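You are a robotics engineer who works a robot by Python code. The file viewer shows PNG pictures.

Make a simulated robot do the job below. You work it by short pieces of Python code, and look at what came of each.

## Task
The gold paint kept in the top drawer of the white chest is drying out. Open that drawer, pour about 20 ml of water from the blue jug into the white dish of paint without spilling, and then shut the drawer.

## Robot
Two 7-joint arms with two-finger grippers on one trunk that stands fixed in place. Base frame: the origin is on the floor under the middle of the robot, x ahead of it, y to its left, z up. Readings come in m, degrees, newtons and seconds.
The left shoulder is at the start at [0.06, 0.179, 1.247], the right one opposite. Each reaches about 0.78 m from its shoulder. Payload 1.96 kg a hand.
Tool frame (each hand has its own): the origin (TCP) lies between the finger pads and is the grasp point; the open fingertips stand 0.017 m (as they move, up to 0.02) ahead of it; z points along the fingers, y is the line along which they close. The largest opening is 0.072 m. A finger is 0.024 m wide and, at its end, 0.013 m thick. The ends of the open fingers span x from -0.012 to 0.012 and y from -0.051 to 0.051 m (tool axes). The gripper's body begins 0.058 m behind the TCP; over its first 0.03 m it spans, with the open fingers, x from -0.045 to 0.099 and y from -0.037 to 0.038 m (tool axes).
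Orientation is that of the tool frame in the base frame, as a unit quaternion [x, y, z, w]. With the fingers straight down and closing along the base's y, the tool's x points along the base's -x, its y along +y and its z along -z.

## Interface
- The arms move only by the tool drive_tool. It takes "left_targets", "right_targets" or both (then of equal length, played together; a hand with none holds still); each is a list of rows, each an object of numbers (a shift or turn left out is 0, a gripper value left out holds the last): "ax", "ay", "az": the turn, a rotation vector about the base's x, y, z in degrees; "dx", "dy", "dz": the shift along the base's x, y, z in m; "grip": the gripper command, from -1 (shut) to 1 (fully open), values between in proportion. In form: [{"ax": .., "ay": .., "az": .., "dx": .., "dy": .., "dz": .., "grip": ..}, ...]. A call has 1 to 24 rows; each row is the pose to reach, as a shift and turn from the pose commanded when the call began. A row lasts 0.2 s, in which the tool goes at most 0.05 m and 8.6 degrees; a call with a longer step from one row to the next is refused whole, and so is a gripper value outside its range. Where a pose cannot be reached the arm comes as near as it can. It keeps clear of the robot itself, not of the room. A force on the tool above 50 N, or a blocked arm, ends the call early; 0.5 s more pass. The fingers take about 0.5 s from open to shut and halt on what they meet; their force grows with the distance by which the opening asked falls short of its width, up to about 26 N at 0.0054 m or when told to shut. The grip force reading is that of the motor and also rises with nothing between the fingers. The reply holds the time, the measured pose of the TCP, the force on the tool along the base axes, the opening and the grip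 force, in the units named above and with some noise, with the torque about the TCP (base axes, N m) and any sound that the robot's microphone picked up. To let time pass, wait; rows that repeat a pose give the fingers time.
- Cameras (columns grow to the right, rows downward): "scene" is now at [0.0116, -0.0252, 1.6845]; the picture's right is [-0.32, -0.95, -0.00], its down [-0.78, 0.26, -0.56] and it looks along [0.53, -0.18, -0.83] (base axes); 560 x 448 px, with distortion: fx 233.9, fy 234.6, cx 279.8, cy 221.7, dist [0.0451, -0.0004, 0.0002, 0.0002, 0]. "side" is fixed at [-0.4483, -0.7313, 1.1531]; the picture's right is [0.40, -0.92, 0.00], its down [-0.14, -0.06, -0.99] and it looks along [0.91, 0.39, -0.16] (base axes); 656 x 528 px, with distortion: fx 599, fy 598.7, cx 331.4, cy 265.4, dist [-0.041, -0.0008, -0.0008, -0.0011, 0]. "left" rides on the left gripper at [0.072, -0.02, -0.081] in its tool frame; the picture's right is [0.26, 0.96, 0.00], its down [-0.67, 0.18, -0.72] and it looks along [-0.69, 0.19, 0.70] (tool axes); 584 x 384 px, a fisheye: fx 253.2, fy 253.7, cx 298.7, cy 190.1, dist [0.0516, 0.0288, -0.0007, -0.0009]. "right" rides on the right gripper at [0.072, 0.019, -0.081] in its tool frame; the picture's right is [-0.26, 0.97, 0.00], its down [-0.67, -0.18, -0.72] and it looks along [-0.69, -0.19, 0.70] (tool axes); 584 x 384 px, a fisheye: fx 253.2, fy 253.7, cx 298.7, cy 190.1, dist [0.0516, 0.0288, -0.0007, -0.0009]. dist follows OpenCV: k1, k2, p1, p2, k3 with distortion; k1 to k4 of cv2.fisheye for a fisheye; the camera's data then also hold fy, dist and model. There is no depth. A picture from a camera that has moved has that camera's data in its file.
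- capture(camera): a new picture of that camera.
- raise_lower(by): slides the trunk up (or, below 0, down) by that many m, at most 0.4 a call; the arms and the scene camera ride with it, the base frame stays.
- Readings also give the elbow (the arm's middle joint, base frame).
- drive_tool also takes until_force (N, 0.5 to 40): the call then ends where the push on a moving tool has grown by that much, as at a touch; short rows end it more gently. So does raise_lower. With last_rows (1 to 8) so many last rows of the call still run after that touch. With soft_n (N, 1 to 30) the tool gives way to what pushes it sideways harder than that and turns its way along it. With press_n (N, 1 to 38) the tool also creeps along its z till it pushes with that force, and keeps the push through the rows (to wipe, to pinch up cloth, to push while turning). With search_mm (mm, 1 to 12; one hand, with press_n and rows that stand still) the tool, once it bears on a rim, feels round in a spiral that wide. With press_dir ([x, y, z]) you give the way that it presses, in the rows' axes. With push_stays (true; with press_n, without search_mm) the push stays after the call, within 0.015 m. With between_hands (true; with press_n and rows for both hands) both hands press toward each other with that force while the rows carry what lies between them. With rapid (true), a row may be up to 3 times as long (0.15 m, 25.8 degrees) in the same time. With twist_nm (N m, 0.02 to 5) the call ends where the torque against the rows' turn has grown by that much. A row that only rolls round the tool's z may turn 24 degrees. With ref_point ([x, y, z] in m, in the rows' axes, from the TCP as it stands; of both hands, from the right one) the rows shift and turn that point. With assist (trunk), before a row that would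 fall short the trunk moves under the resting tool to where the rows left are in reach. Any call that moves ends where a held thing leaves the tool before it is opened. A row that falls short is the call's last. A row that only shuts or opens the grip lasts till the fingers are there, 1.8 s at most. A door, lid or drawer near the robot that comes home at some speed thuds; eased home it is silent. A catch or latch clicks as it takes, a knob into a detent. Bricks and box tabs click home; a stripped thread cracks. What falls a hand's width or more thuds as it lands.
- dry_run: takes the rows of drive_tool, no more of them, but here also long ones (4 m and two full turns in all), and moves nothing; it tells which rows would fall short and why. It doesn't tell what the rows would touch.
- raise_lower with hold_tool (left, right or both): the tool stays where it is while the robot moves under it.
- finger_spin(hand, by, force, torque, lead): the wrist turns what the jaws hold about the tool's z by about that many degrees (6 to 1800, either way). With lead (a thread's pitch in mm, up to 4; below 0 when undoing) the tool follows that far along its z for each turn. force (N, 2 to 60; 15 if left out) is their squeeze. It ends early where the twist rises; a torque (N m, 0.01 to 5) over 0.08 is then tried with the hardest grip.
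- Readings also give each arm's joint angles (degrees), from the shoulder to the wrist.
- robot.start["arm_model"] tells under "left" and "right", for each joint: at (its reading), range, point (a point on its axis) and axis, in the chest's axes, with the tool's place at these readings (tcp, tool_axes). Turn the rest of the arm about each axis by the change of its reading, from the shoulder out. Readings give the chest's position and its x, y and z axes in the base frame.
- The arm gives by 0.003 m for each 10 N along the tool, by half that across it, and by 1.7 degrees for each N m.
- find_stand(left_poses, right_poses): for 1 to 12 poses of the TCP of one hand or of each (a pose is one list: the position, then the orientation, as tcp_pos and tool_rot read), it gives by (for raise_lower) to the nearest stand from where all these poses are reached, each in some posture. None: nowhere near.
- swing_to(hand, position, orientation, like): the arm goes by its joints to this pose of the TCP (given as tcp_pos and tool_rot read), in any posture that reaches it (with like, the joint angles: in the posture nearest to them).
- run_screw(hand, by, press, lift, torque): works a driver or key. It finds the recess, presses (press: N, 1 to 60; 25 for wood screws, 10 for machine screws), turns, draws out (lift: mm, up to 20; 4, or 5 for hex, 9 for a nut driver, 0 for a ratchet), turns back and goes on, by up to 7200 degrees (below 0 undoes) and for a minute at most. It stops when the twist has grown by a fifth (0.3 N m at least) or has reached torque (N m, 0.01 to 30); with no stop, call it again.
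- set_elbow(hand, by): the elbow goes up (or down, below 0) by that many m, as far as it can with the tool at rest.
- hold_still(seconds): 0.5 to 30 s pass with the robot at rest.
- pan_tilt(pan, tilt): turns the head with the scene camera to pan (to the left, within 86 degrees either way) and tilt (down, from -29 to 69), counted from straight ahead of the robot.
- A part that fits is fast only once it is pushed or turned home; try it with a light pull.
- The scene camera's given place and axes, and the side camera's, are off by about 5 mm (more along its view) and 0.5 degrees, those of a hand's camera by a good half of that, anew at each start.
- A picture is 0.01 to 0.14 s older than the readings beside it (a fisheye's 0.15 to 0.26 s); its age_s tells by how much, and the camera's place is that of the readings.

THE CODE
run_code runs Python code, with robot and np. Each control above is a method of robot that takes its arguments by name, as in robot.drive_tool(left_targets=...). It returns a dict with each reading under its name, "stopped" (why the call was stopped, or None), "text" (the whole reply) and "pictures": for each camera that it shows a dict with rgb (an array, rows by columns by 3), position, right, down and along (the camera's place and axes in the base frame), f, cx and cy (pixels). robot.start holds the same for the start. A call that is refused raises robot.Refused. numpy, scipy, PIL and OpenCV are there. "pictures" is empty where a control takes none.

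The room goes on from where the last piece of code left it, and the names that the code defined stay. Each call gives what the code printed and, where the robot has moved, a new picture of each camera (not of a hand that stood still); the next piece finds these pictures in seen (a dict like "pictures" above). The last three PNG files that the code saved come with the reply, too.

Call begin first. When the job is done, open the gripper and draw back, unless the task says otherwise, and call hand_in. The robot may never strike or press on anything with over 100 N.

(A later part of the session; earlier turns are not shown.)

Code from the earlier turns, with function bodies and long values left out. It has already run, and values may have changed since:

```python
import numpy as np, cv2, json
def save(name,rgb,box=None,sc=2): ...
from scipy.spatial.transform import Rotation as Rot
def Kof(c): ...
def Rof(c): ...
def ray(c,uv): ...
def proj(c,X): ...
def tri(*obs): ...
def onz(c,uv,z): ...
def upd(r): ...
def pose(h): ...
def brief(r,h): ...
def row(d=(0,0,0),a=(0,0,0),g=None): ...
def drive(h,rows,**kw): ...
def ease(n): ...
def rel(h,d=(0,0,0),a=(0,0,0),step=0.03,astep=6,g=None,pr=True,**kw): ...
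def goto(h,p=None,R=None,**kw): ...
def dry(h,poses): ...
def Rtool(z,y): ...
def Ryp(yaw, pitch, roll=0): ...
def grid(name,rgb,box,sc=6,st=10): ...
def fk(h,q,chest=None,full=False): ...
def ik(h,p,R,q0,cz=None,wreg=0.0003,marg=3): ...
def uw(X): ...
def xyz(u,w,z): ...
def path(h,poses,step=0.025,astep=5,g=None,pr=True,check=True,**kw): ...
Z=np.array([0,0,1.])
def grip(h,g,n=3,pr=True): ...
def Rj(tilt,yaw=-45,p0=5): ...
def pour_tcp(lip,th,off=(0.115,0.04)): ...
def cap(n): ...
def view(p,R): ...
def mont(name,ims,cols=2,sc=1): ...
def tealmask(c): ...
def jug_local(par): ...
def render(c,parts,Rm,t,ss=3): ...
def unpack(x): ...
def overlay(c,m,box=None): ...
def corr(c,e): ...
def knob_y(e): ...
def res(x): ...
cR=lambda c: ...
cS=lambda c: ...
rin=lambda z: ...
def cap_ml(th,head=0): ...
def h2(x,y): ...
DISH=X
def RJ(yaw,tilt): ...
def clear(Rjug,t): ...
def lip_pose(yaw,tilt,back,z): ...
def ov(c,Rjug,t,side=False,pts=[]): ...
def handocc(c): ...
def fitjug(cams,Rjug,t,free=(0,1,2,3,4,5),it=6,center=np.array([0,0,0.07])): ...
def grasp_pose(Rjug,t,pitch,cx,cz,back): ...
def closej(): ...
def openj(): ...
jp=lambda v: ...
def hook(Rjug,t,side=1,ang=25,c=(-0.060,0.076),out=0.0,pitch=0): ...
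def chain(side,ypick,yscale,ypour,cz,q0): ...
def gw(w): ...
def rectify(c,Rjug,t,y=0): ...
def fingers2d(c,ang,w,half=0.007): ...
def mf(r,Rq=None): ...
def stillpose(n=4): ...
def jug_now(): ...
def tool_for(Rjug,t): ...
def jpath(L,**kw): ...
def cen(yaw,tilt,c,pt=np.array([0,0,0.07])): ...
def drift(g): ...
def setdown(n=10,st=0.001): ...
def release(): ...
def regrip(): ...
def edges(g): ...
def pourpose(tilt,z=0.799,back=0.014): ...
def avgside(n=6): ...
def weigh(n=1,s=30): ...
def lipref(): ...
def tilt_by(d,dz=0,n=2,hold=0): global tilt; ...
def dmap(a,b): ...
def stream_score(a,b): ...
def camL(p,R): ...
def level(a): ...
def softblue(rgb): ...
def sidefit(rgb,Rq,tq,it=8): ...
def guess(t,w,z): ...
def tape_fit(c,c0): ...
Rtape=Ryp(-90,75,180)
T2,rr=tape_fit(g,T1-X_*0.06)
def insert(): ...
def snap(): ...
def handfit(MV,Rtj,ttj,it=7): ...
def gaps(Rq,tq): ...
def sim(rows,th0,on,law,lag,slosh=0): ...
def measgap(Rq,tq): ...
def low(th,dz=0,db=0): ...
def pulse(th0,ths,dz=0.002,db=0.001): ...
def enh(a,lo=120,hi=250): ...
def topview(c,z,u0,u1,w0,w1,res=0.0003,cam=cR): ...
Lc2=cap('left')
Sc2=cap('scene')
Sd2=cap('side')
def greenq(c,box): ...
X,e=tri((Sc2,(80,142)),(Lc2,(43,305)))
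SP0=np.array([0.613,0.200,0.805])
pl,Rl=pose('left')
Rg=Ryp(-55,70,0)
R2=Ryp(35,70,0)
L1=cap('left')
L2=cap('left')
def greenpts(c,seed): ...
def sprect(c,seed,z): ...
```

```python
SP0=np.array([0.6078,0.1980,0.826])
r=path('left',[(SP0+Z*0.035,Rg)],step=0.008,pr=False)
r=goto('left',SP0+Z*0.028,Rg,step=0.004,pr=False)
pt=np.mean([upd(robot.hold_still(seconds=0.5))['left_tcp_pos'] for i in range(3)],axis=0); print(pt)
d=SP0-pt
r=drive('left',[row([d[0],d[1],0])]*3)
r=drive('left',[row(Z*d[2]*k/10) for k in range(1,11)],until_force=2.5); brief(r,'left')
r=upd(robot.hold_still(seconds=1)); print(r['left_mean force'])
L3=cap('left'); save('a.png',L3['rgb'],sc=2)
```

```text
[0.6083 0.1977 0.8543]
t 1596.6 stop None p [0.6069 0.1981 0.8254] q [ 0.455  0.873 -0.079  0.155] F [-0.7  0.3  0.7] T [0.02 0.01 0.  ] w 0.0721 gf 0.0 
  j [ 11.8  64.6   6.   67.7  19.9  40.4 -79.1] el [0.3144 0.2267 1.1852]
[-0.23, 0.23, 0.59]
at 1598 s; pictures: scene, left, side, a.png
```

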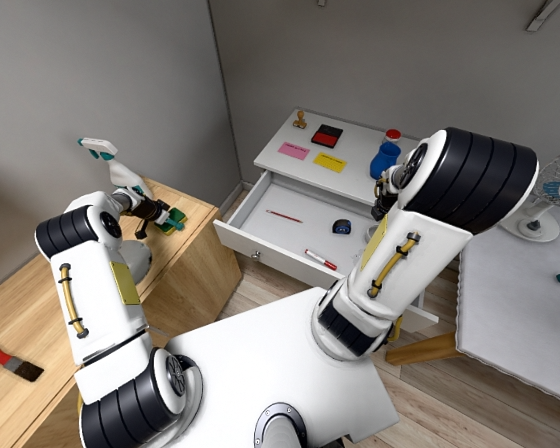

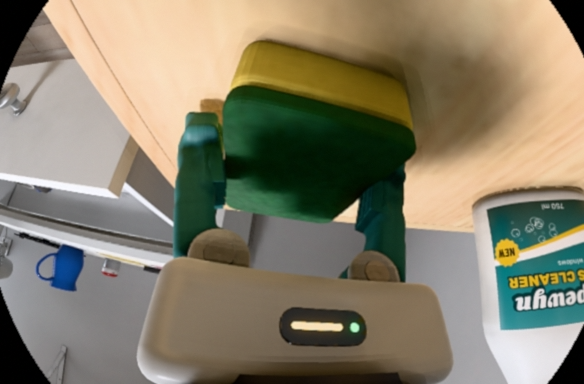

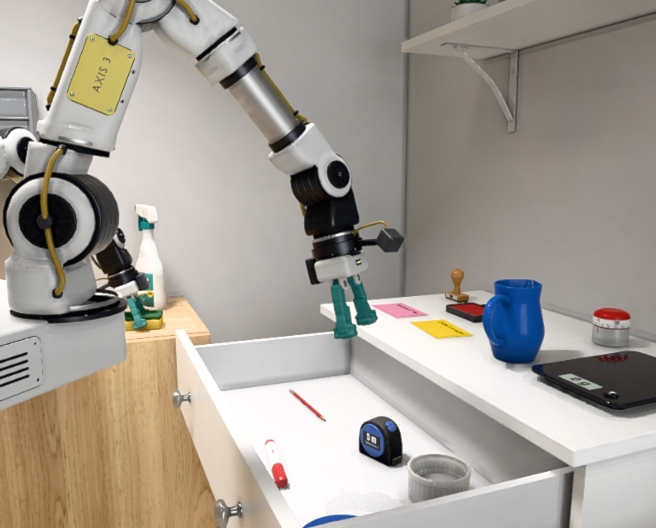

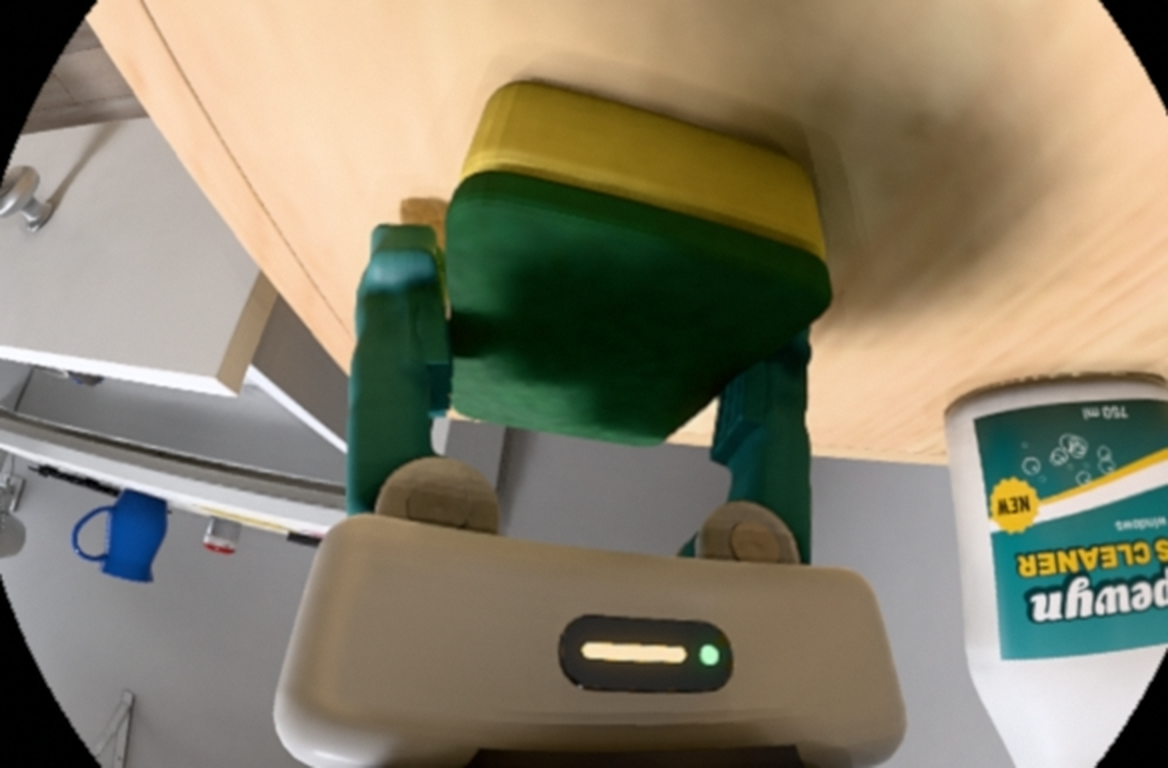

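```python
r=drive('left',[row(g=gw(w)) for w in (0.067,0.063,0.059,0.055,0.055,0.055)]); brief(r,'left')
sp_grip=(np.mean([upd(robot.hold_still(seconds=0.5))['left_tcp_pos'] for i in range(3)],axis=0),pose('left')[1]); print(sp_grip[0])
r=drive('left',[row(Z*0.004*k) for k in range(1,6)]); brief(r,'left')
L4=cap('left'); save('a.png',L4['rgb'],sc=2)
```

```text
t 1600.2 stop None p [0.6069 0.1981 0.8258] q [ 0.455  0.873 -0.079  0.154] F [-0.5  0.   1.8] T [ 0.04  0.02 -0.02] w 0.054 gf 3.3 
  j [ 11.6  64.7   5.8  67.5  19.7  40.7 -78.7] el [0.3157 0.2277 1.1853]
[0.6069 0.1981 0.8258]
t 1603.0 stop None p [0.6081 0.1983 0.8457] q [ 0.455  0.873 -0.079  0.154] F [ 0.9  0.8 -0.2] T [0.01 0.03 0.01] w 0.054 gf 3.6 
  j [ 11.6  61.7   5.7  69.   19.4  42.1 -78. ] el [0.3081 0.2235 1.1995]
at 1603 s; pictures: scene, left, side, a.png
```

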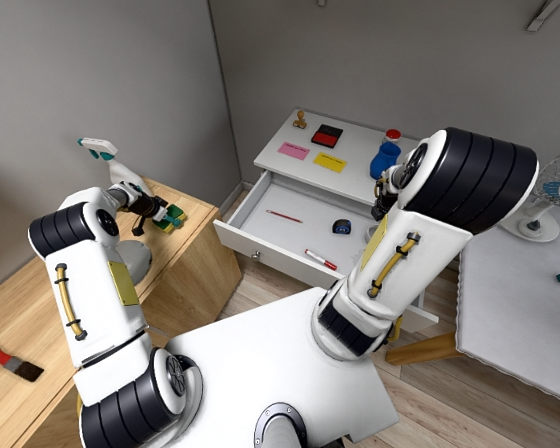

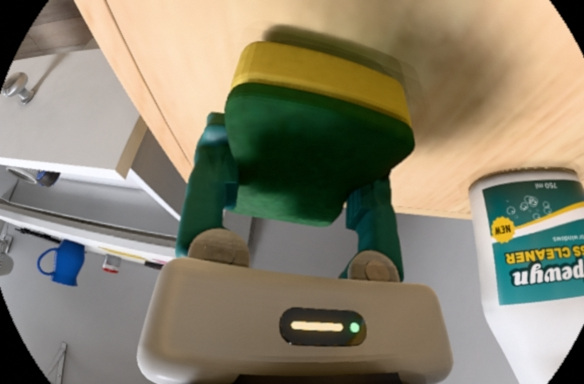

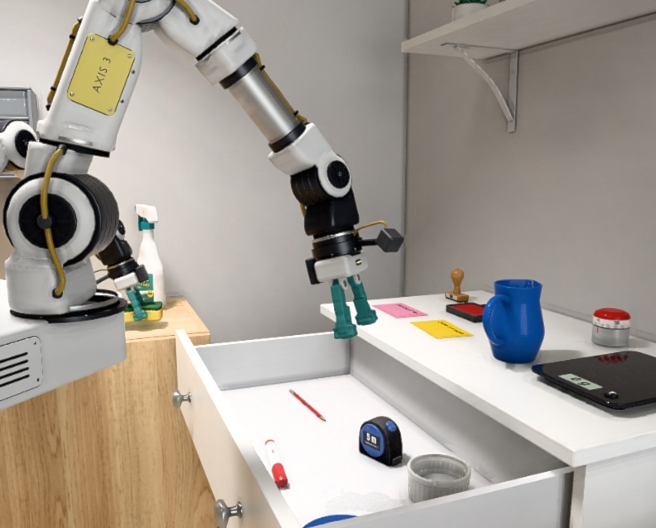

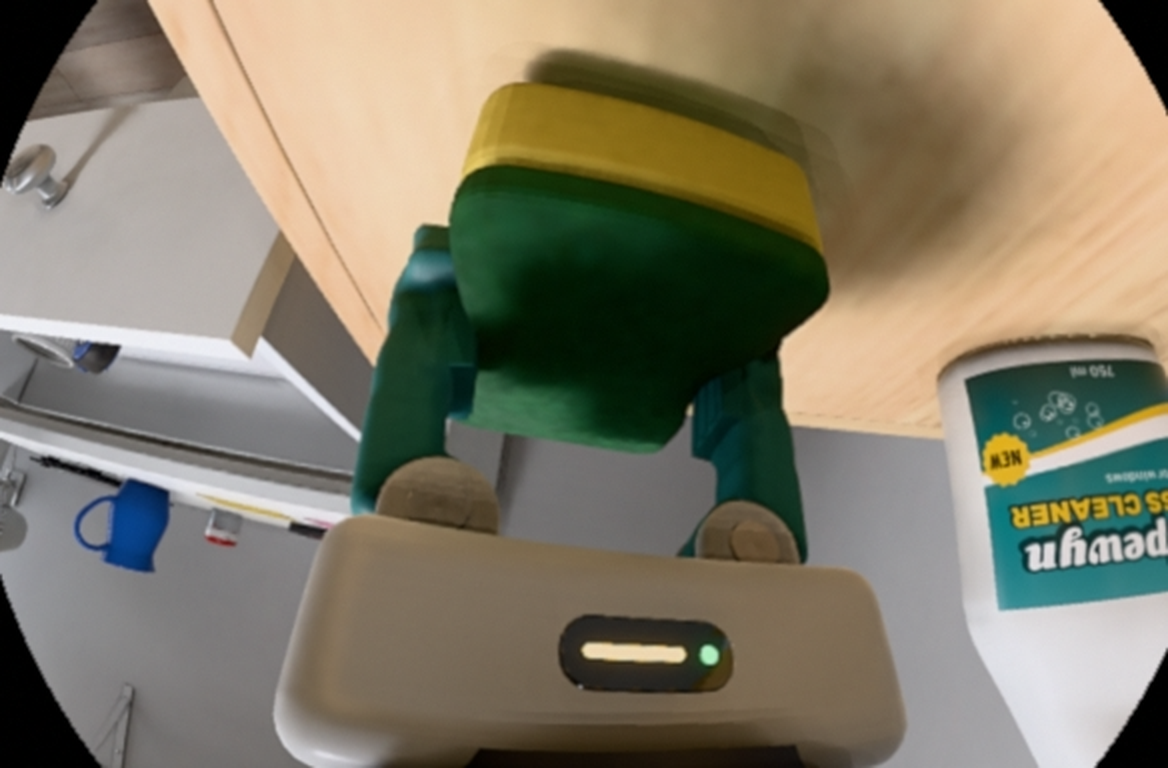

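```python
SP1=xyz(0.535,0.27,0.8258)
r=path('left',[(SP1+Z*0.025,R2)],step=0.01,astep=5)
r=path('left',[(SP1+Z*0.002,R2)],step=0.003,until_force=2.5)
r=goto('left',SP1,R2,step=0.002)
r=drive('left',[row(g=gw(w)) for w in (0.059,0.063,0.068,0.072,0.072,0.072)]); brief(r,'left')
sp_left2=pose('left')
r=path('left',[(SP1+Z*0.05,R2),(SP1+Z*0.11-Ryp(35,0).apply([0,0,0.05]),R2)],step=0.012)
robot.hold_still(seconds=0.5); L5=cap('left'); save('a.png',L5['rgb'],sc=1.5)
print(sprect(L5,(295,95),0.828))
r=path('left',[(np.array([0.30,0.40,1.02]),Ryp(45,75,0))],step=0.025)
```

```text
t 1607.2 stop None p [0.568  0.1876 0.8507] q [-0.297  0.938  0.054  0.17 ] F [-0.1 -0.4 -0.4] T [-0.01 -0.01  0.  ] w 0.054 gf 3.5 
  j [-31.8  58.3 -38.1  90.6  37.6  27.6  16.4] el [0.2775 0.0654 1.2222]
  uw [0.5343 0.269  0.8507]
t 1609.3 stop None p [0.5687 0.1875 0.8281] q [-0.297  0.939  0.05   0.164] F [ 0.5 -0.4  0.4] T [ 0.01 -0.04 -0.01] w 0.054 gf 2.9 
  j [-29.6  61.2 -35.6  88.5  38.6  26.3  15.8] el [0.285  0.0728 1.2083]
  uw [0.5347 0.2695 0.8281]
t 1610.0 stop None p [0.57   0.1878 0.826 ] q [-0.296  0.939  0.053  0.165] F [ 0.4 -0.4  2. ] T [0.01 0.04 0.01] w 0.054 gf 3.8 
  j [-29.9  61.8 -35.9  88.3  38.5  26.   16.3] el [0.2872 0.0749 1.2048]
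t 1612.6 stop None p [0.5709 0.1861 0.8254] q [-0.296  0.939  0.053  0.167] F [0.2 0.1 0.7] T [ 0.01  0.   -0.03] w 0.0719 gf 0.0 
  j [-30.   61.8 -35.8  88.4  38.5  25.7  16.3] el [0.2872 0.0749 1.2048]
t 1615.6 stop None p [0.5282 0.1591 0.9355] q [-0.297  0.939  0.049  0.165] F [ 0.3  0.5 -0.7] T [ 0.04 -0.01 -0.01] w 0.0719 gf 0.1 
  j [-46.1  43.3 -48.5 103.2  32.1  33.4  20.5] el [0.2203 0.0528 1.282 ]
  uw [0.486  0.261  0.9355]
(array([546.3, 169. ]), array([94.6, 62.7]), 35.5)
t 1619.4 stop None p [0.3009 0.4002 1.0212] q [-0.376  0.917  0.051  0.12 ] F [ 0.8 -0.8 -0.4] T [-0.03 -0.03  0.02] w 0.0719 gf 0.1 
  j [ -73.2    9.5 -118.5  133.5   13.8   36.8  -10. ] el [0.0967 0.1592 1.3714]
  uw [ 0.4958 -0.0702  1.0212]
at 1619 s; pictures: scene, left, side, a.png
```

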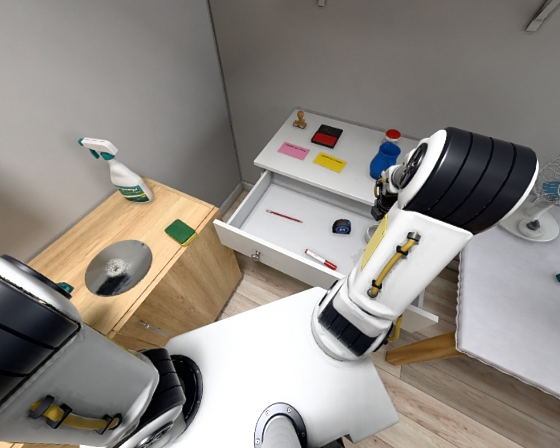

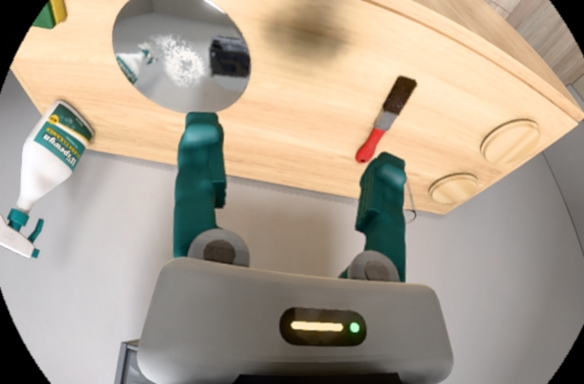

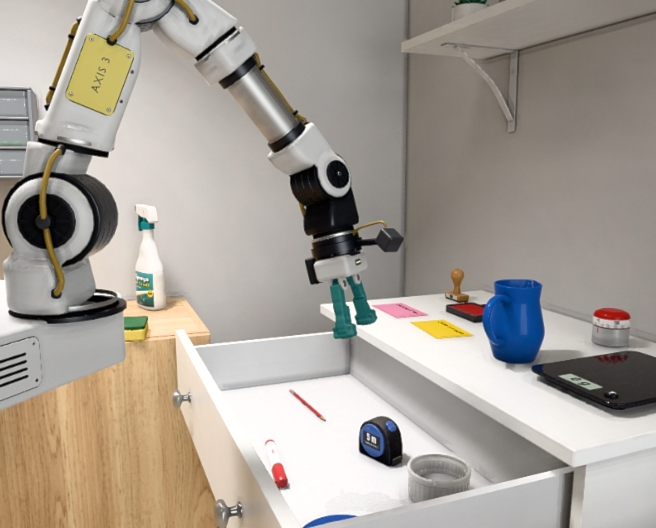

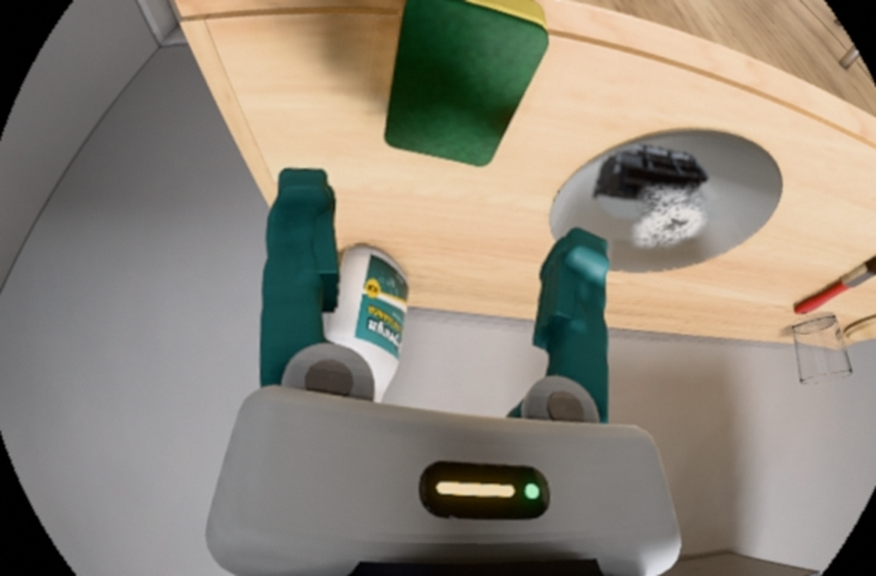

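```python
Sc3=cap('scene')
for z in (0.82,0.828):
    print(z,'scene now',sprect(Sc3,(180,231),z),'scene before',sprect(Sc2,(170,219),z),'L3',sprect(L3,(300,150),z),'L4',sprect(L4,(300,150),z+0.02))
print(L5['position'],L5.get('age_s'),sp_left2[0])
mont('a.png',[Sc2['rgb'][180:280,110:230],Sc3['rgb'][180:280,110:230]],cols=2,sc=6)
```

```text
0.82 scene now (array([552.7, 175. ]), array([92.5, 60.8]), 36.2) scene before (array([616.4, 204.1]), array([63.7, 91.8]), 35.6) L3 (array([813.6, 119.9]), array([478.5, 434.6]), 32.6) L4 (array([772.4, 148.6]), array([396.4, 342.4]), 30.2)
0.828 scene now (array([546.7, 172.8]), array([91.5, 60.1]), 36.2) scene before (array([609.6, 201.6]), array([62.9, 90.8]), 35.6) L3 (array([774.7, 140.3]), array([410.9, 373.1]), 32.6) L4 (array([739. , 165.3]), array([340. , 293.8]), 30.2)
[0.4614 0.0876 0.9879] 0.23 [0.5709 0.1861 0.8254]
at 1619 s; pictures: a.png
```

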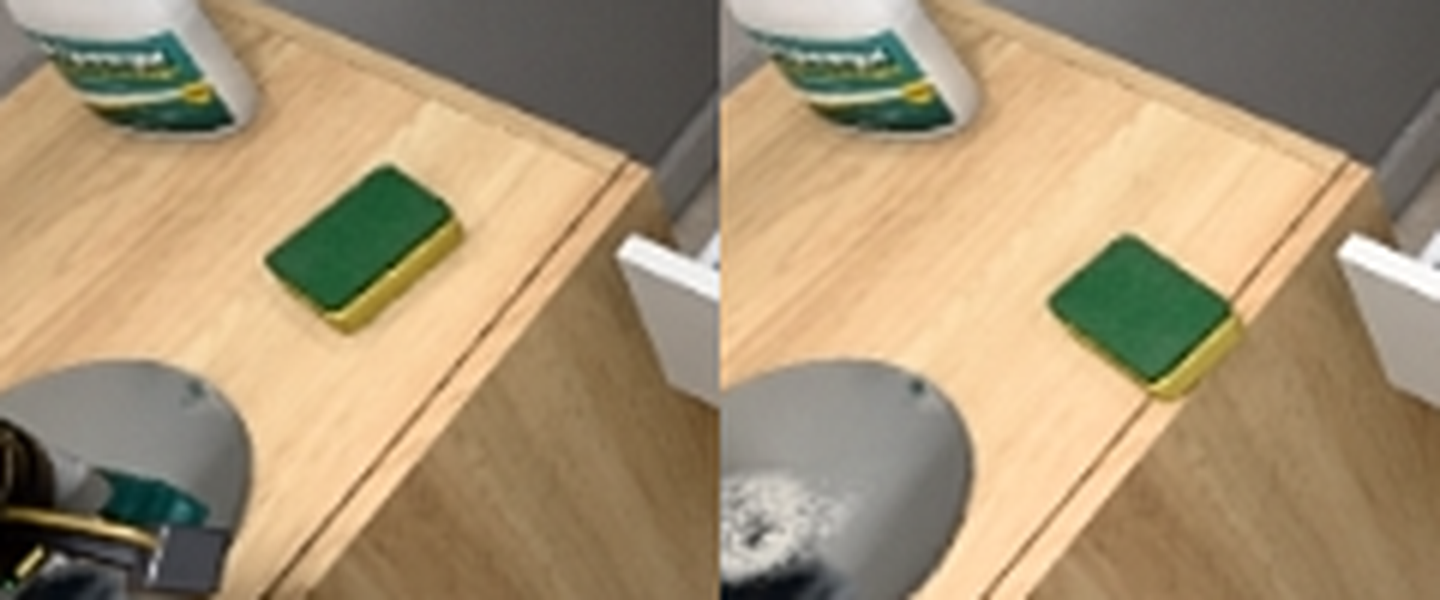

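```python
def sprectpts(c,yaw,z,L=0.092,Wd=0.061):
    f=np.array([np.cos(np.radians(yaw)),np.sin(np.radians(yaw)),0]); s=np.cross(Z,f); c=np.array([c[0],c[1],z]); K=[(1,1),(1,-1),(-1,-1),(-1,1),(1,1)]
    return np.array([c+f*L/2*(a[0]+(b[0]-a[0])*t)+s*Wd/2*(a[1]+(b[1]-a[1])*t) for a,b in zip(K[:-1],K[1:]) for t in np.linspace(0,1,30)])
def drawp(c,Ps,cc=None):
    im=c['rgb'].copy()
    for P in Ps:
        for q in proj(cc or c,P): cv2.circle(im,(int(round(q[0])),int(round(q[1]))),0,(255,0,0),-1)
    return im
mont('a.png',[drawp(L2,[sprectpts(SP0,-55,0.828),sprectpts(SP0,-55,0.80)]),drawp(L3,[sprectpts(SP0,-55,0.828),sprectpts(SP0,-55,0.80)]),drawp(L4,[sprectpts(SP0,-55,0.848)]),drawp(L5,[sprectpts(SP1,35,0.828)])],cols=2,sc=1.4)
```

```text
at 1619 s; pictures: a.png
```

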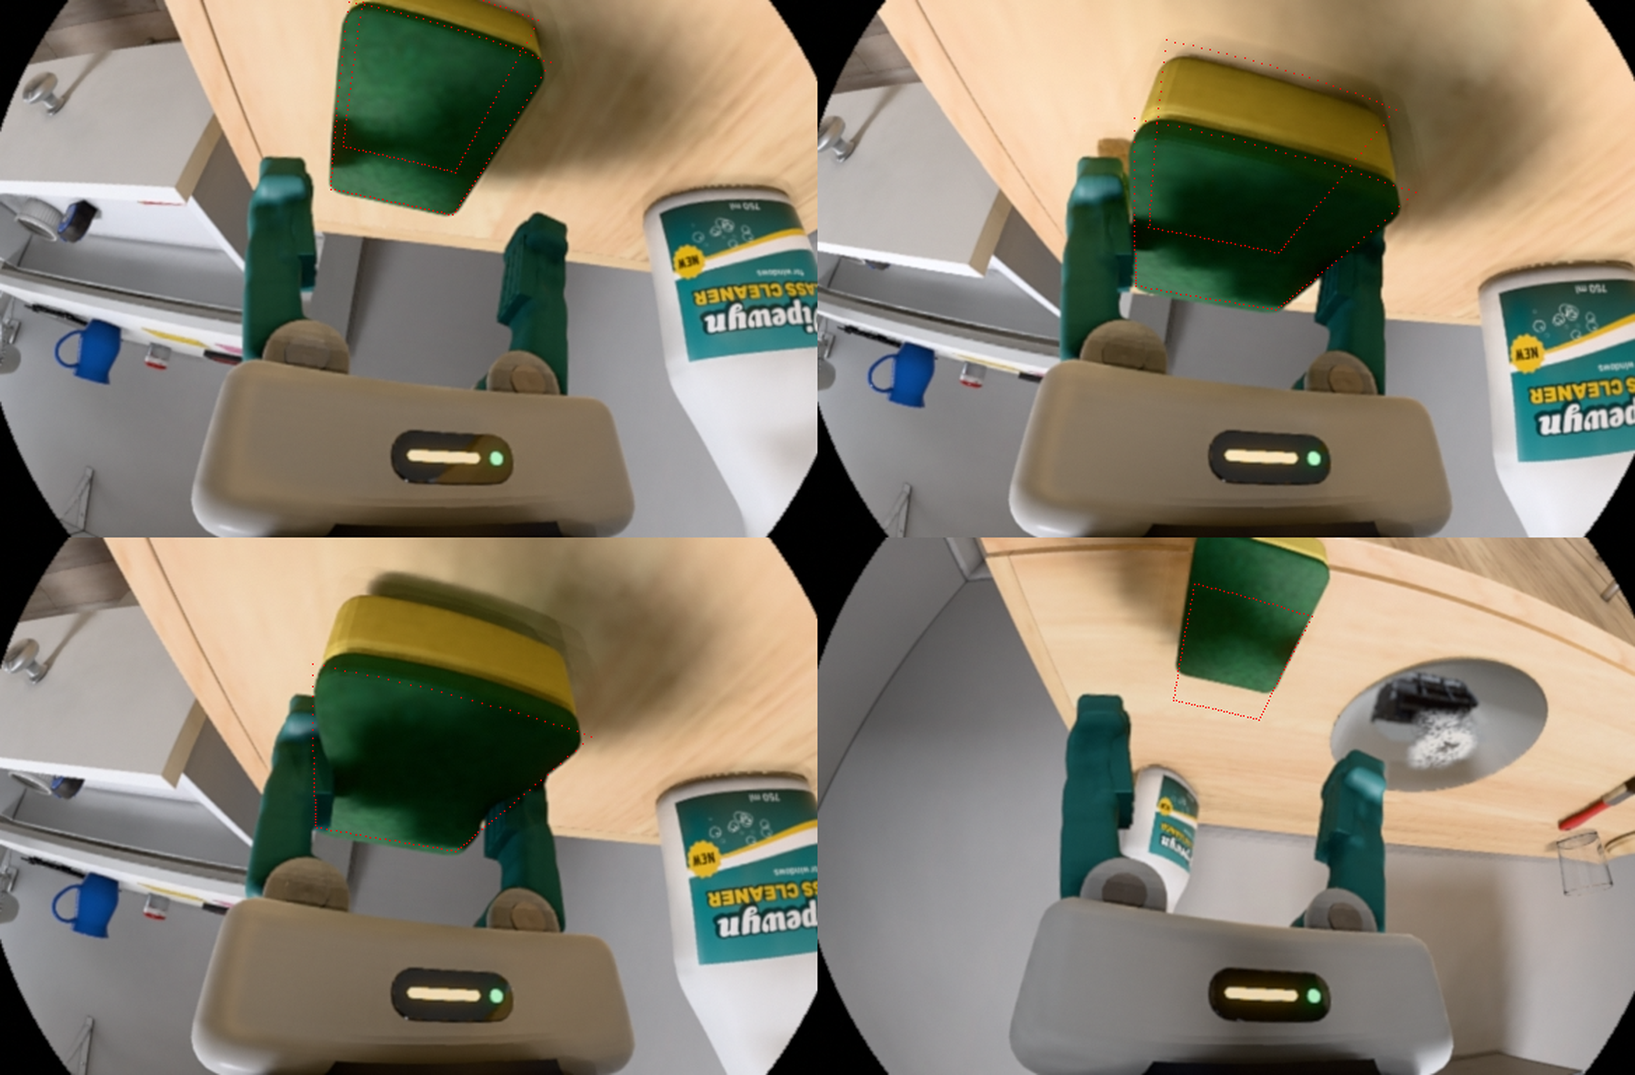

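```python
f35=np.array([np.cos(np.radians(35)),np.sin(np.radians(35)),0]); SPa=np.array([0.5463,0.170,0.831]); Rs=Ryp(35,72,180)
r=path('right',[(xyz(0.15,0.42,0.98),Ryp(-25,72,180)),(SPa+Z*0.12-f35*0.07,Rs)],step=0.025,g=1)
robot.hold_still(seconds=0.5); G1=cap('right')
r=path('right',[(SPa+Z*0.06-f35*0.0,Rs)],step=0.012)
robot.hold_still(seconds=0.5); G2=cap('right')
mont('a.png',[drawp(G1,[sprectpts(SPa,35.5,0.828)],cR(G1)),drawp(G2,[sprectpts(SPa,35.5,0.828)],cR(G2))],cols=2,sc=1.4)
```

```text
t 1626.5 stop None p [0.487  0.1302 0.9498] q [ 0.941  0.299  0.151 -0.045] F [ 0.   0.5 -0.2] T [0.01 0.01 0.  ] w 0.0721 gf 0.1 
  j [ -2.2  50.   48.7  88.1 127.4 -45.3  33.1] el [ 0.2806 -0.1453  1.2594]
  uw [0.4364 0.2523 0.9498]
t 1629.1 stop None p [0.5487 0.1696 0.8909] q [ 0.943  0.295  0.147 -0.047] F [-0.7 -0.7  0.7] T [ 0.01 -0.03  0.  ] w 0.0721 gf 0.0 
  j [-13.5  70.   45.5  59.2 125.3 -50.3  24.7] el [ 0.3078 -0.0943  1.1707]
  uw [0.5079 0.2681 0.8909]
at 1630 s; pictures: scene, right, side, a.png
```

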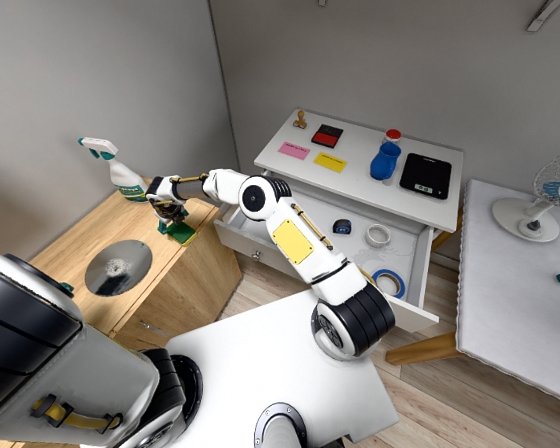

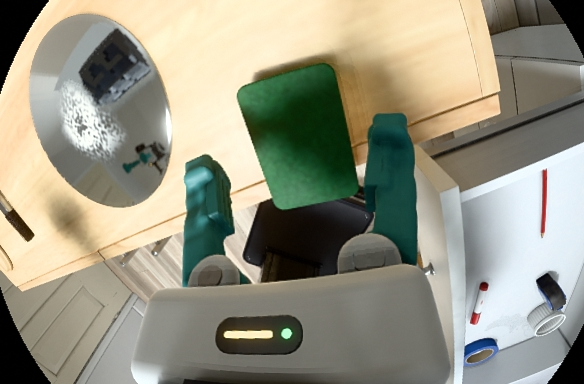

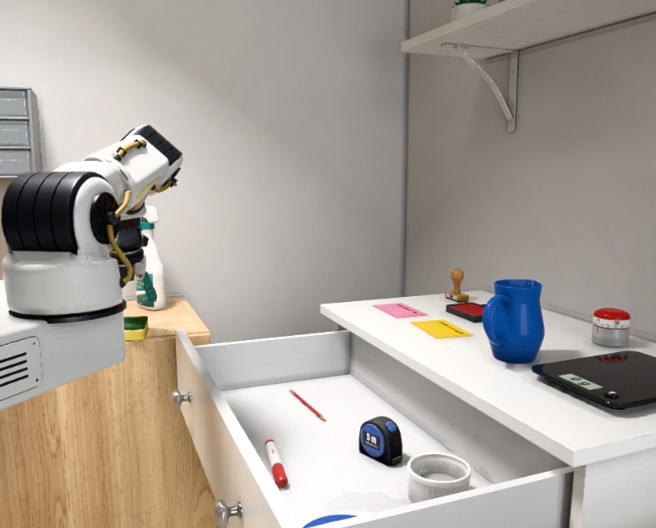

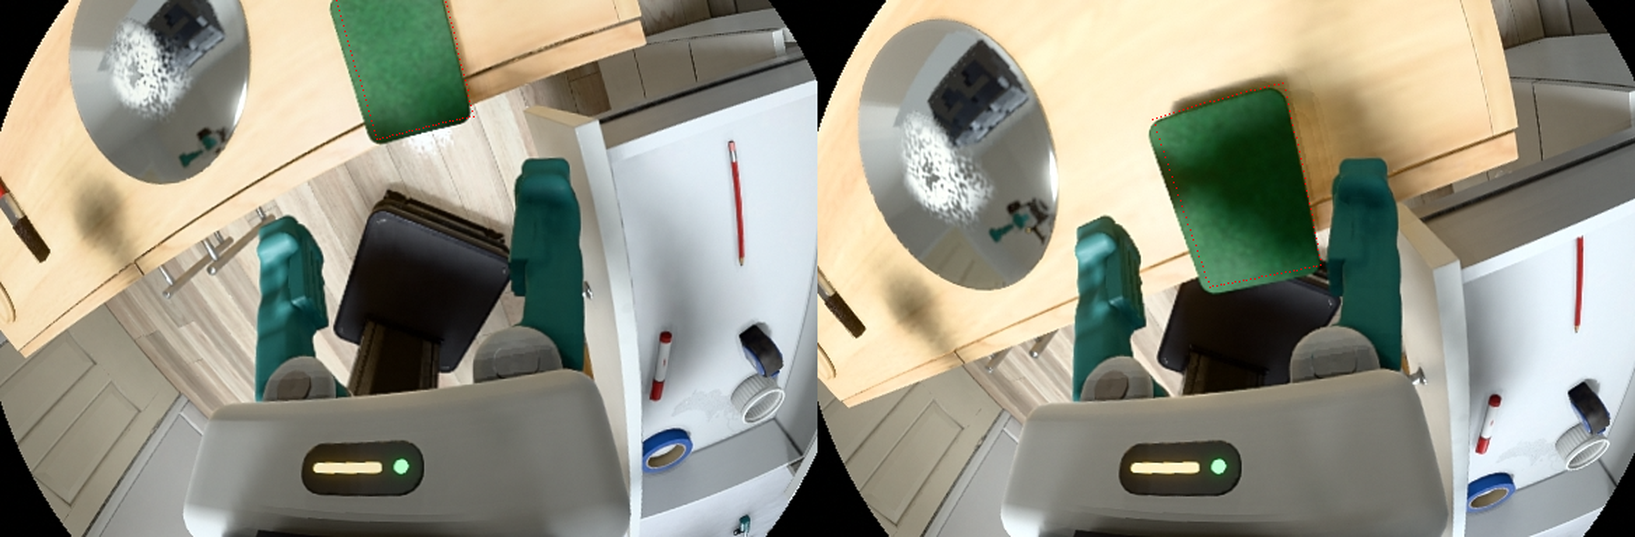

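```python
c_,s_,a_=sprect(cR(G2),(300,130),0.828); print(c_,s_,a_)
SPb=np.array([c_[0]/1000,c_[1]/1000,0.831])-f35*0.002
assert np.linalg.norm(SPb-SPa)<0.008
r=goto('right',SPb+Z*0.03,Rs,step=0.006,pr=False)
pt,_=stillpose(3); d=SPb-pt; print(d)
r=drive('right',[row([d[0],d[1],0])]*3)
r=drive('right',[row(Z*d[2]*k/10) for k in range(1,11)],until_force=2.5); brief(r,'right')
robot.hold_still(seconds=0.5); G3=cap('right')
r=drive('right',[row(g=gw(w)) for w in (0.067,0.063,0.059,0.055,0.051,0.051,0.051)]); brief(r,'right')
sp_right=stillpose(2); G4=cap('right')
r=drive('right',[row(Z*0.005*k) for k in range(1,7)]); brief(r,'right')
robot.hold_still(seconds=1); G5=cap('right')
mont('a.png',[G3['rgb'],G4['rgb'],G5['rgb']],cols=2,sc=1.3)
```

```text
[542.  170.6] [97.  66.1] 36.2
[-0.0002 -0.0011 -0.0297]
t 1635.9 stop None p [0.5389 0.1697 0.8317] q [ 0.943  0.295  0.148 -0.047] F [-0.2  0.6  1.3] T [-0.05  0.01  0.01] w 0.0721 gf 0.0 
  j [-14.7  75.6  42.6  59.6 121.9 -44.3  27.8] el [ 0.3165 -0.0868  1.1435]
t 1638.9 stop None p [0.5398 0.1684 0.8316] q [ 0.942  0.297  0.147 -0.048] F [-0.2  0.   1.3] T [0.01 0.   0.01] w 0.0493 gf 3.5 
  j [-14.4  75.6  42.9  59.6 122.  -44.4  27.2] el [ 0.3126 -0.0867  1.145 ]
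t 1641.5 stop None p [0.5391 0.1693 0.8608] q [ 0.942  0.297  0.147 -0.049] F [-0.3  0.3  0.4] T [-0.04  0.   -0.03] w 0.0493 gf 3.3 
  j [-13.3  72.   44.5  61.5 122.9 -46.8  27. ] el [ 0.313  -0.0939  1.1628]
at 1642 s; pictures: scene, right, side, a.png
```

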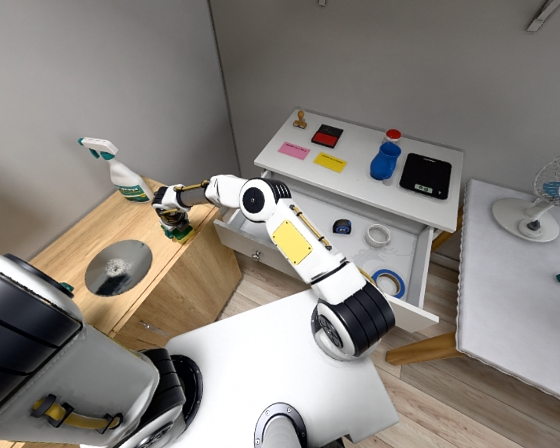

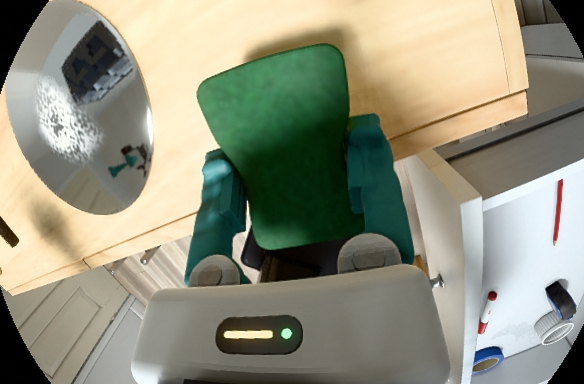

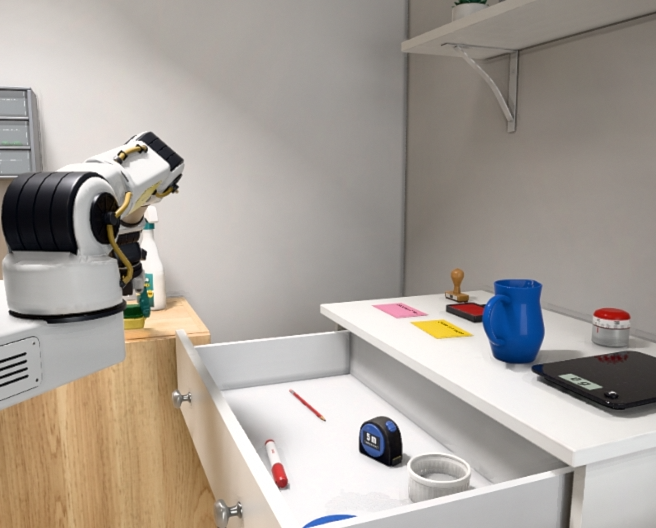

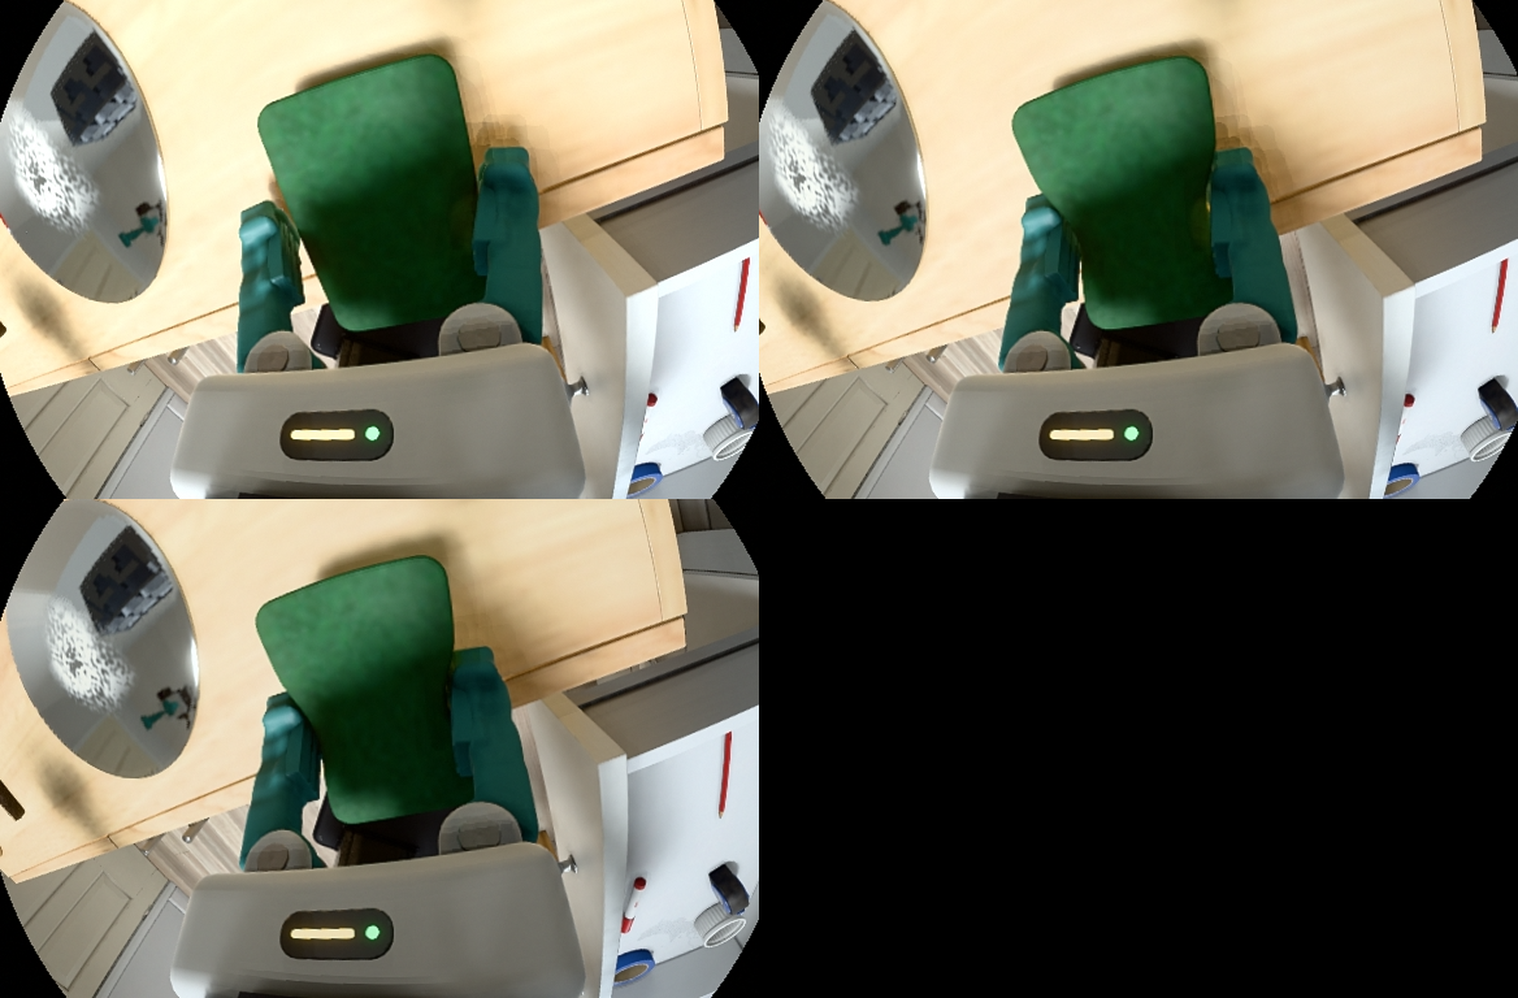

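```python
r=drive('right',[row(g=gw(w)) for w in (0.047,0.044,0.044,0.044)]); brief(r,'right')
robot.hold_still(seconds=0.5); G6=cap('right')
r=path('right',[(SPb+Z*0.04+f35*0.02,Ryp(-5,72,180))],step=0.01,astep=5)
robot.hold_still(seconds=2); G7=cap('right')
mont('a.png',[G6['rgb'],G7['rgb']],cols=2,sc=1.3)
```

```text
t 1643.6 stop None p [0.5389 0.1688 0.8612] q [ 0.941  0.297  0.152 -0.049] F [-0.3  0.2  0.5] T [-0.02 -0.05  0.03] w 0.0434 gf 3.9 
  j [-13.1  71.5  44.2  62.6 122.4 -45.9  27.8] el [ 0.3127 -0.093   1.164 ]
t 1646.4 stop None p [0.5565 0.1809 0.8707] q [ 0.987 -0.042  0.154  0.006] F [-0.4 -0.2 -0.7] T [0.02 0.   0.04] w 0.0434 gf 4.3 
  j [-26.8  77.5  36.6  40.4 124.8 -60.6  63.1] el [ 0.2914 -0.0386  1.1347]
  uw [0.5214 0.2656 0.8707]
at 1648 s; pictures: scene, right, side, a.png
```

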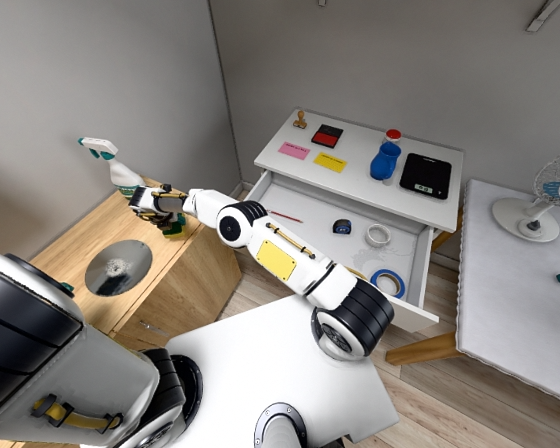

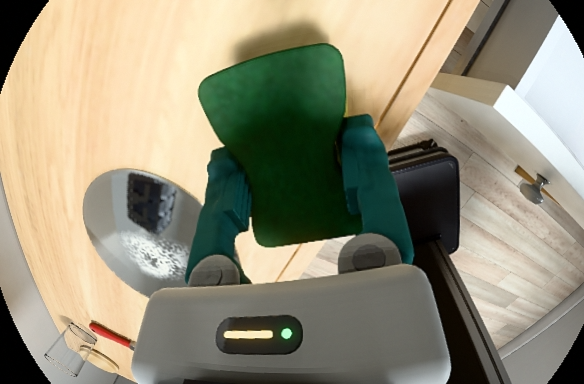

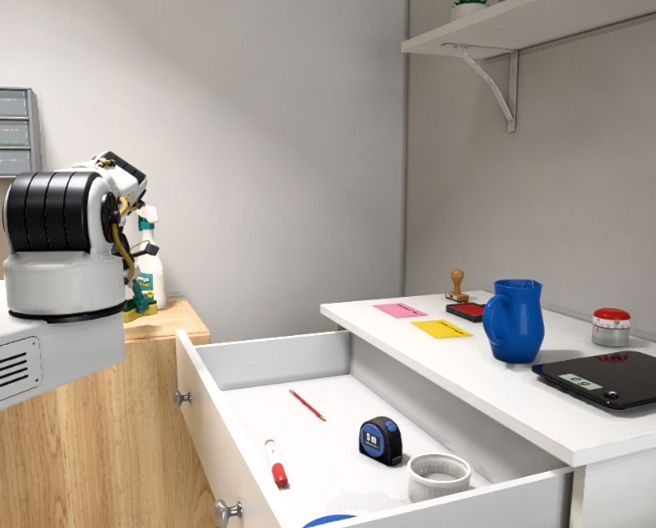

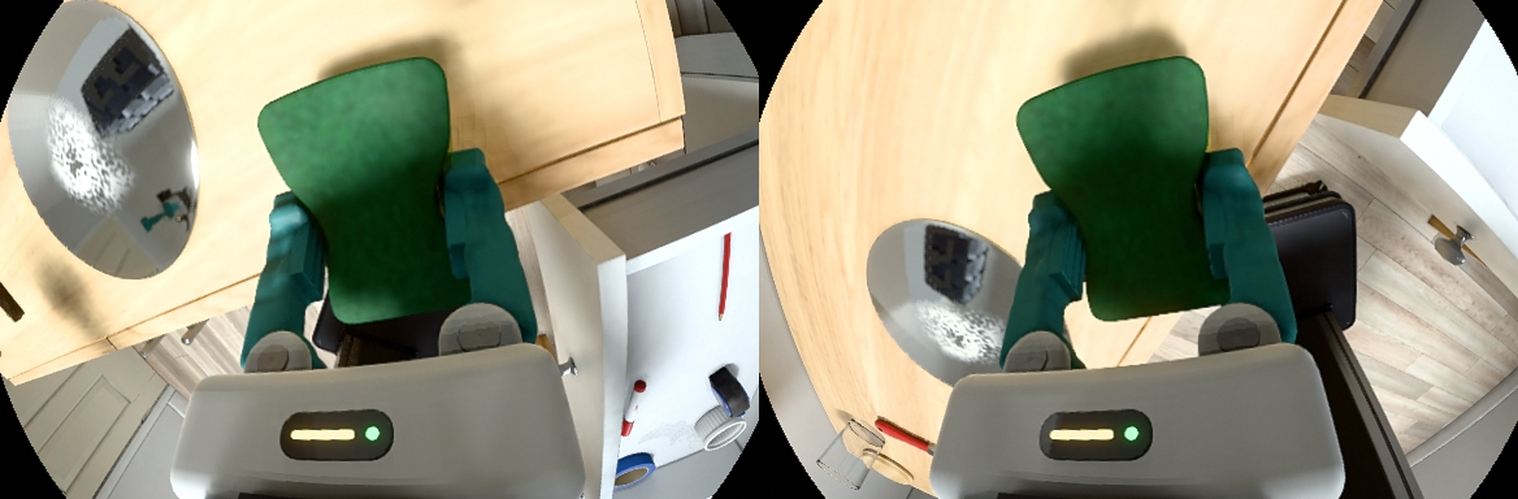

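```python
def spclear(u,w,yaw):
    c=xyz(u,w,0); f=np.array([np.cos(np.radians(yaw)),np.sin(np.radians(yaw)),0]); s=np.cross(Z,f)
    P=[c+f*a+s*b for a in np.linspace(-0.042,0.045,19) for b in (-0.032,0.032)]+[c+f*a+s*b for a in (-0.046,0.049) for b in np.linspace(-0.026,0.026,9)]+[c+f*a+s*b for a in np.linspace(-0.022,0.02,7) for b in (-0.042,0.042)]
    P=np.array(P); Q=np.array([uw(p) for p in P])
    return dict(dish=round(float(np.hypot(*(P-DISH)[:,:2].T).min()-0.0455),4),tape=round(float(np.hypot(*(P-T2)[:,:2].T).min()-0.057),4),marker=round(float(np.hypot(np.maximum(-0.045-Q[:,0],0),Q[:,1]-0.437).min()-0.01),4),meas=round(float(np.hypot(np.maximum(-0.052-Q[:,0],0),np.maximum(0.592-Q[:,1],0)).min()),4))
for x in ((-0.125,0.535,-100),(-0.125,0.54,-111),(-0.16,0.549,-111),(-0.175,0.555,-111),(-0.11,0.505,-60),(-0.11,0.55,-111),(-0.105,0.51,-111)): print(x,spclear(*x))
Rw=Ryp(-111,72,180)
r=path('right',[(xyz(0.50,0.30,0.92),Ryp(-5,72,180)),(xyz(0.35,0.46,0.92),Ryp(-10,72,180)),(xyz(0.10,0.52,0.90),Ryp(-60,72,180)),(xyz(-0.12,0.535,0.86),Rw),(xyz(-0.125,0.537,0.755),Rw)],step=0.015,astep=4)
robot.hold_still(seconds=0.5); G8=cap('right'); cs=cap('side'); save('a.png',cs['rgb'],box=(300,400,500,528),sc=5); save('b.png',G8['rgb'],sc=2)
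```

```text
(-0.125, 0.535, -100) {'dish': 0.0055, 'tape': 0.0255, 'marker': 0.0662, 'meas': 0.0468}
(-0.125, 0.54, -111) {'dish': 0.0049, 'tape': 0.028, 'marker': 0.0676, 'meas': 0.0423}
(-0.16, 0.549, -111) {'dish': -0.0015, 'tape': 0.012, 'marker': 0.0987, 'meas': 0.0645}
(-0.175, 0.555, -111) {'dish': -0.0012, 'tape': 0.0113, 'marker': 0.1142, 'meas': 0.0758}
(-0.11, 0.505, -60) {'dish': 0.0439, 'tape': 0.0269, 'marker': 0.0312, 'meas': 0.0524}
(-0.11, 0.55, -111) {'dish': -0.0038, 'tape': 0.046, 'marker': 0.0676, 'meas': 0.0243}
(-0.105, 0.51, -111) {'dish': 0.0363, 'tape': 0.023, 'marker': 0.0318, 'meas': 0.0545}
t 1662.8 stop None p [ 0.2921 -0.4673  0.757 ] q [-0.558  0.815 -0.089 -0.128] F [ 0.  -0.1  0.4] T [ 0.    0.   -0.02] w 0.0434 gf 4.2 
  j [ 32.1  54.9 -11.1 112.7 132.2 -10.9 120. ] el [ 0.2596 -0.3124  1.2302]
  uw [-0.1239  0.537   0.757 ]
at 1663 s; pictures: scene, right, side, a.png, b.png
```

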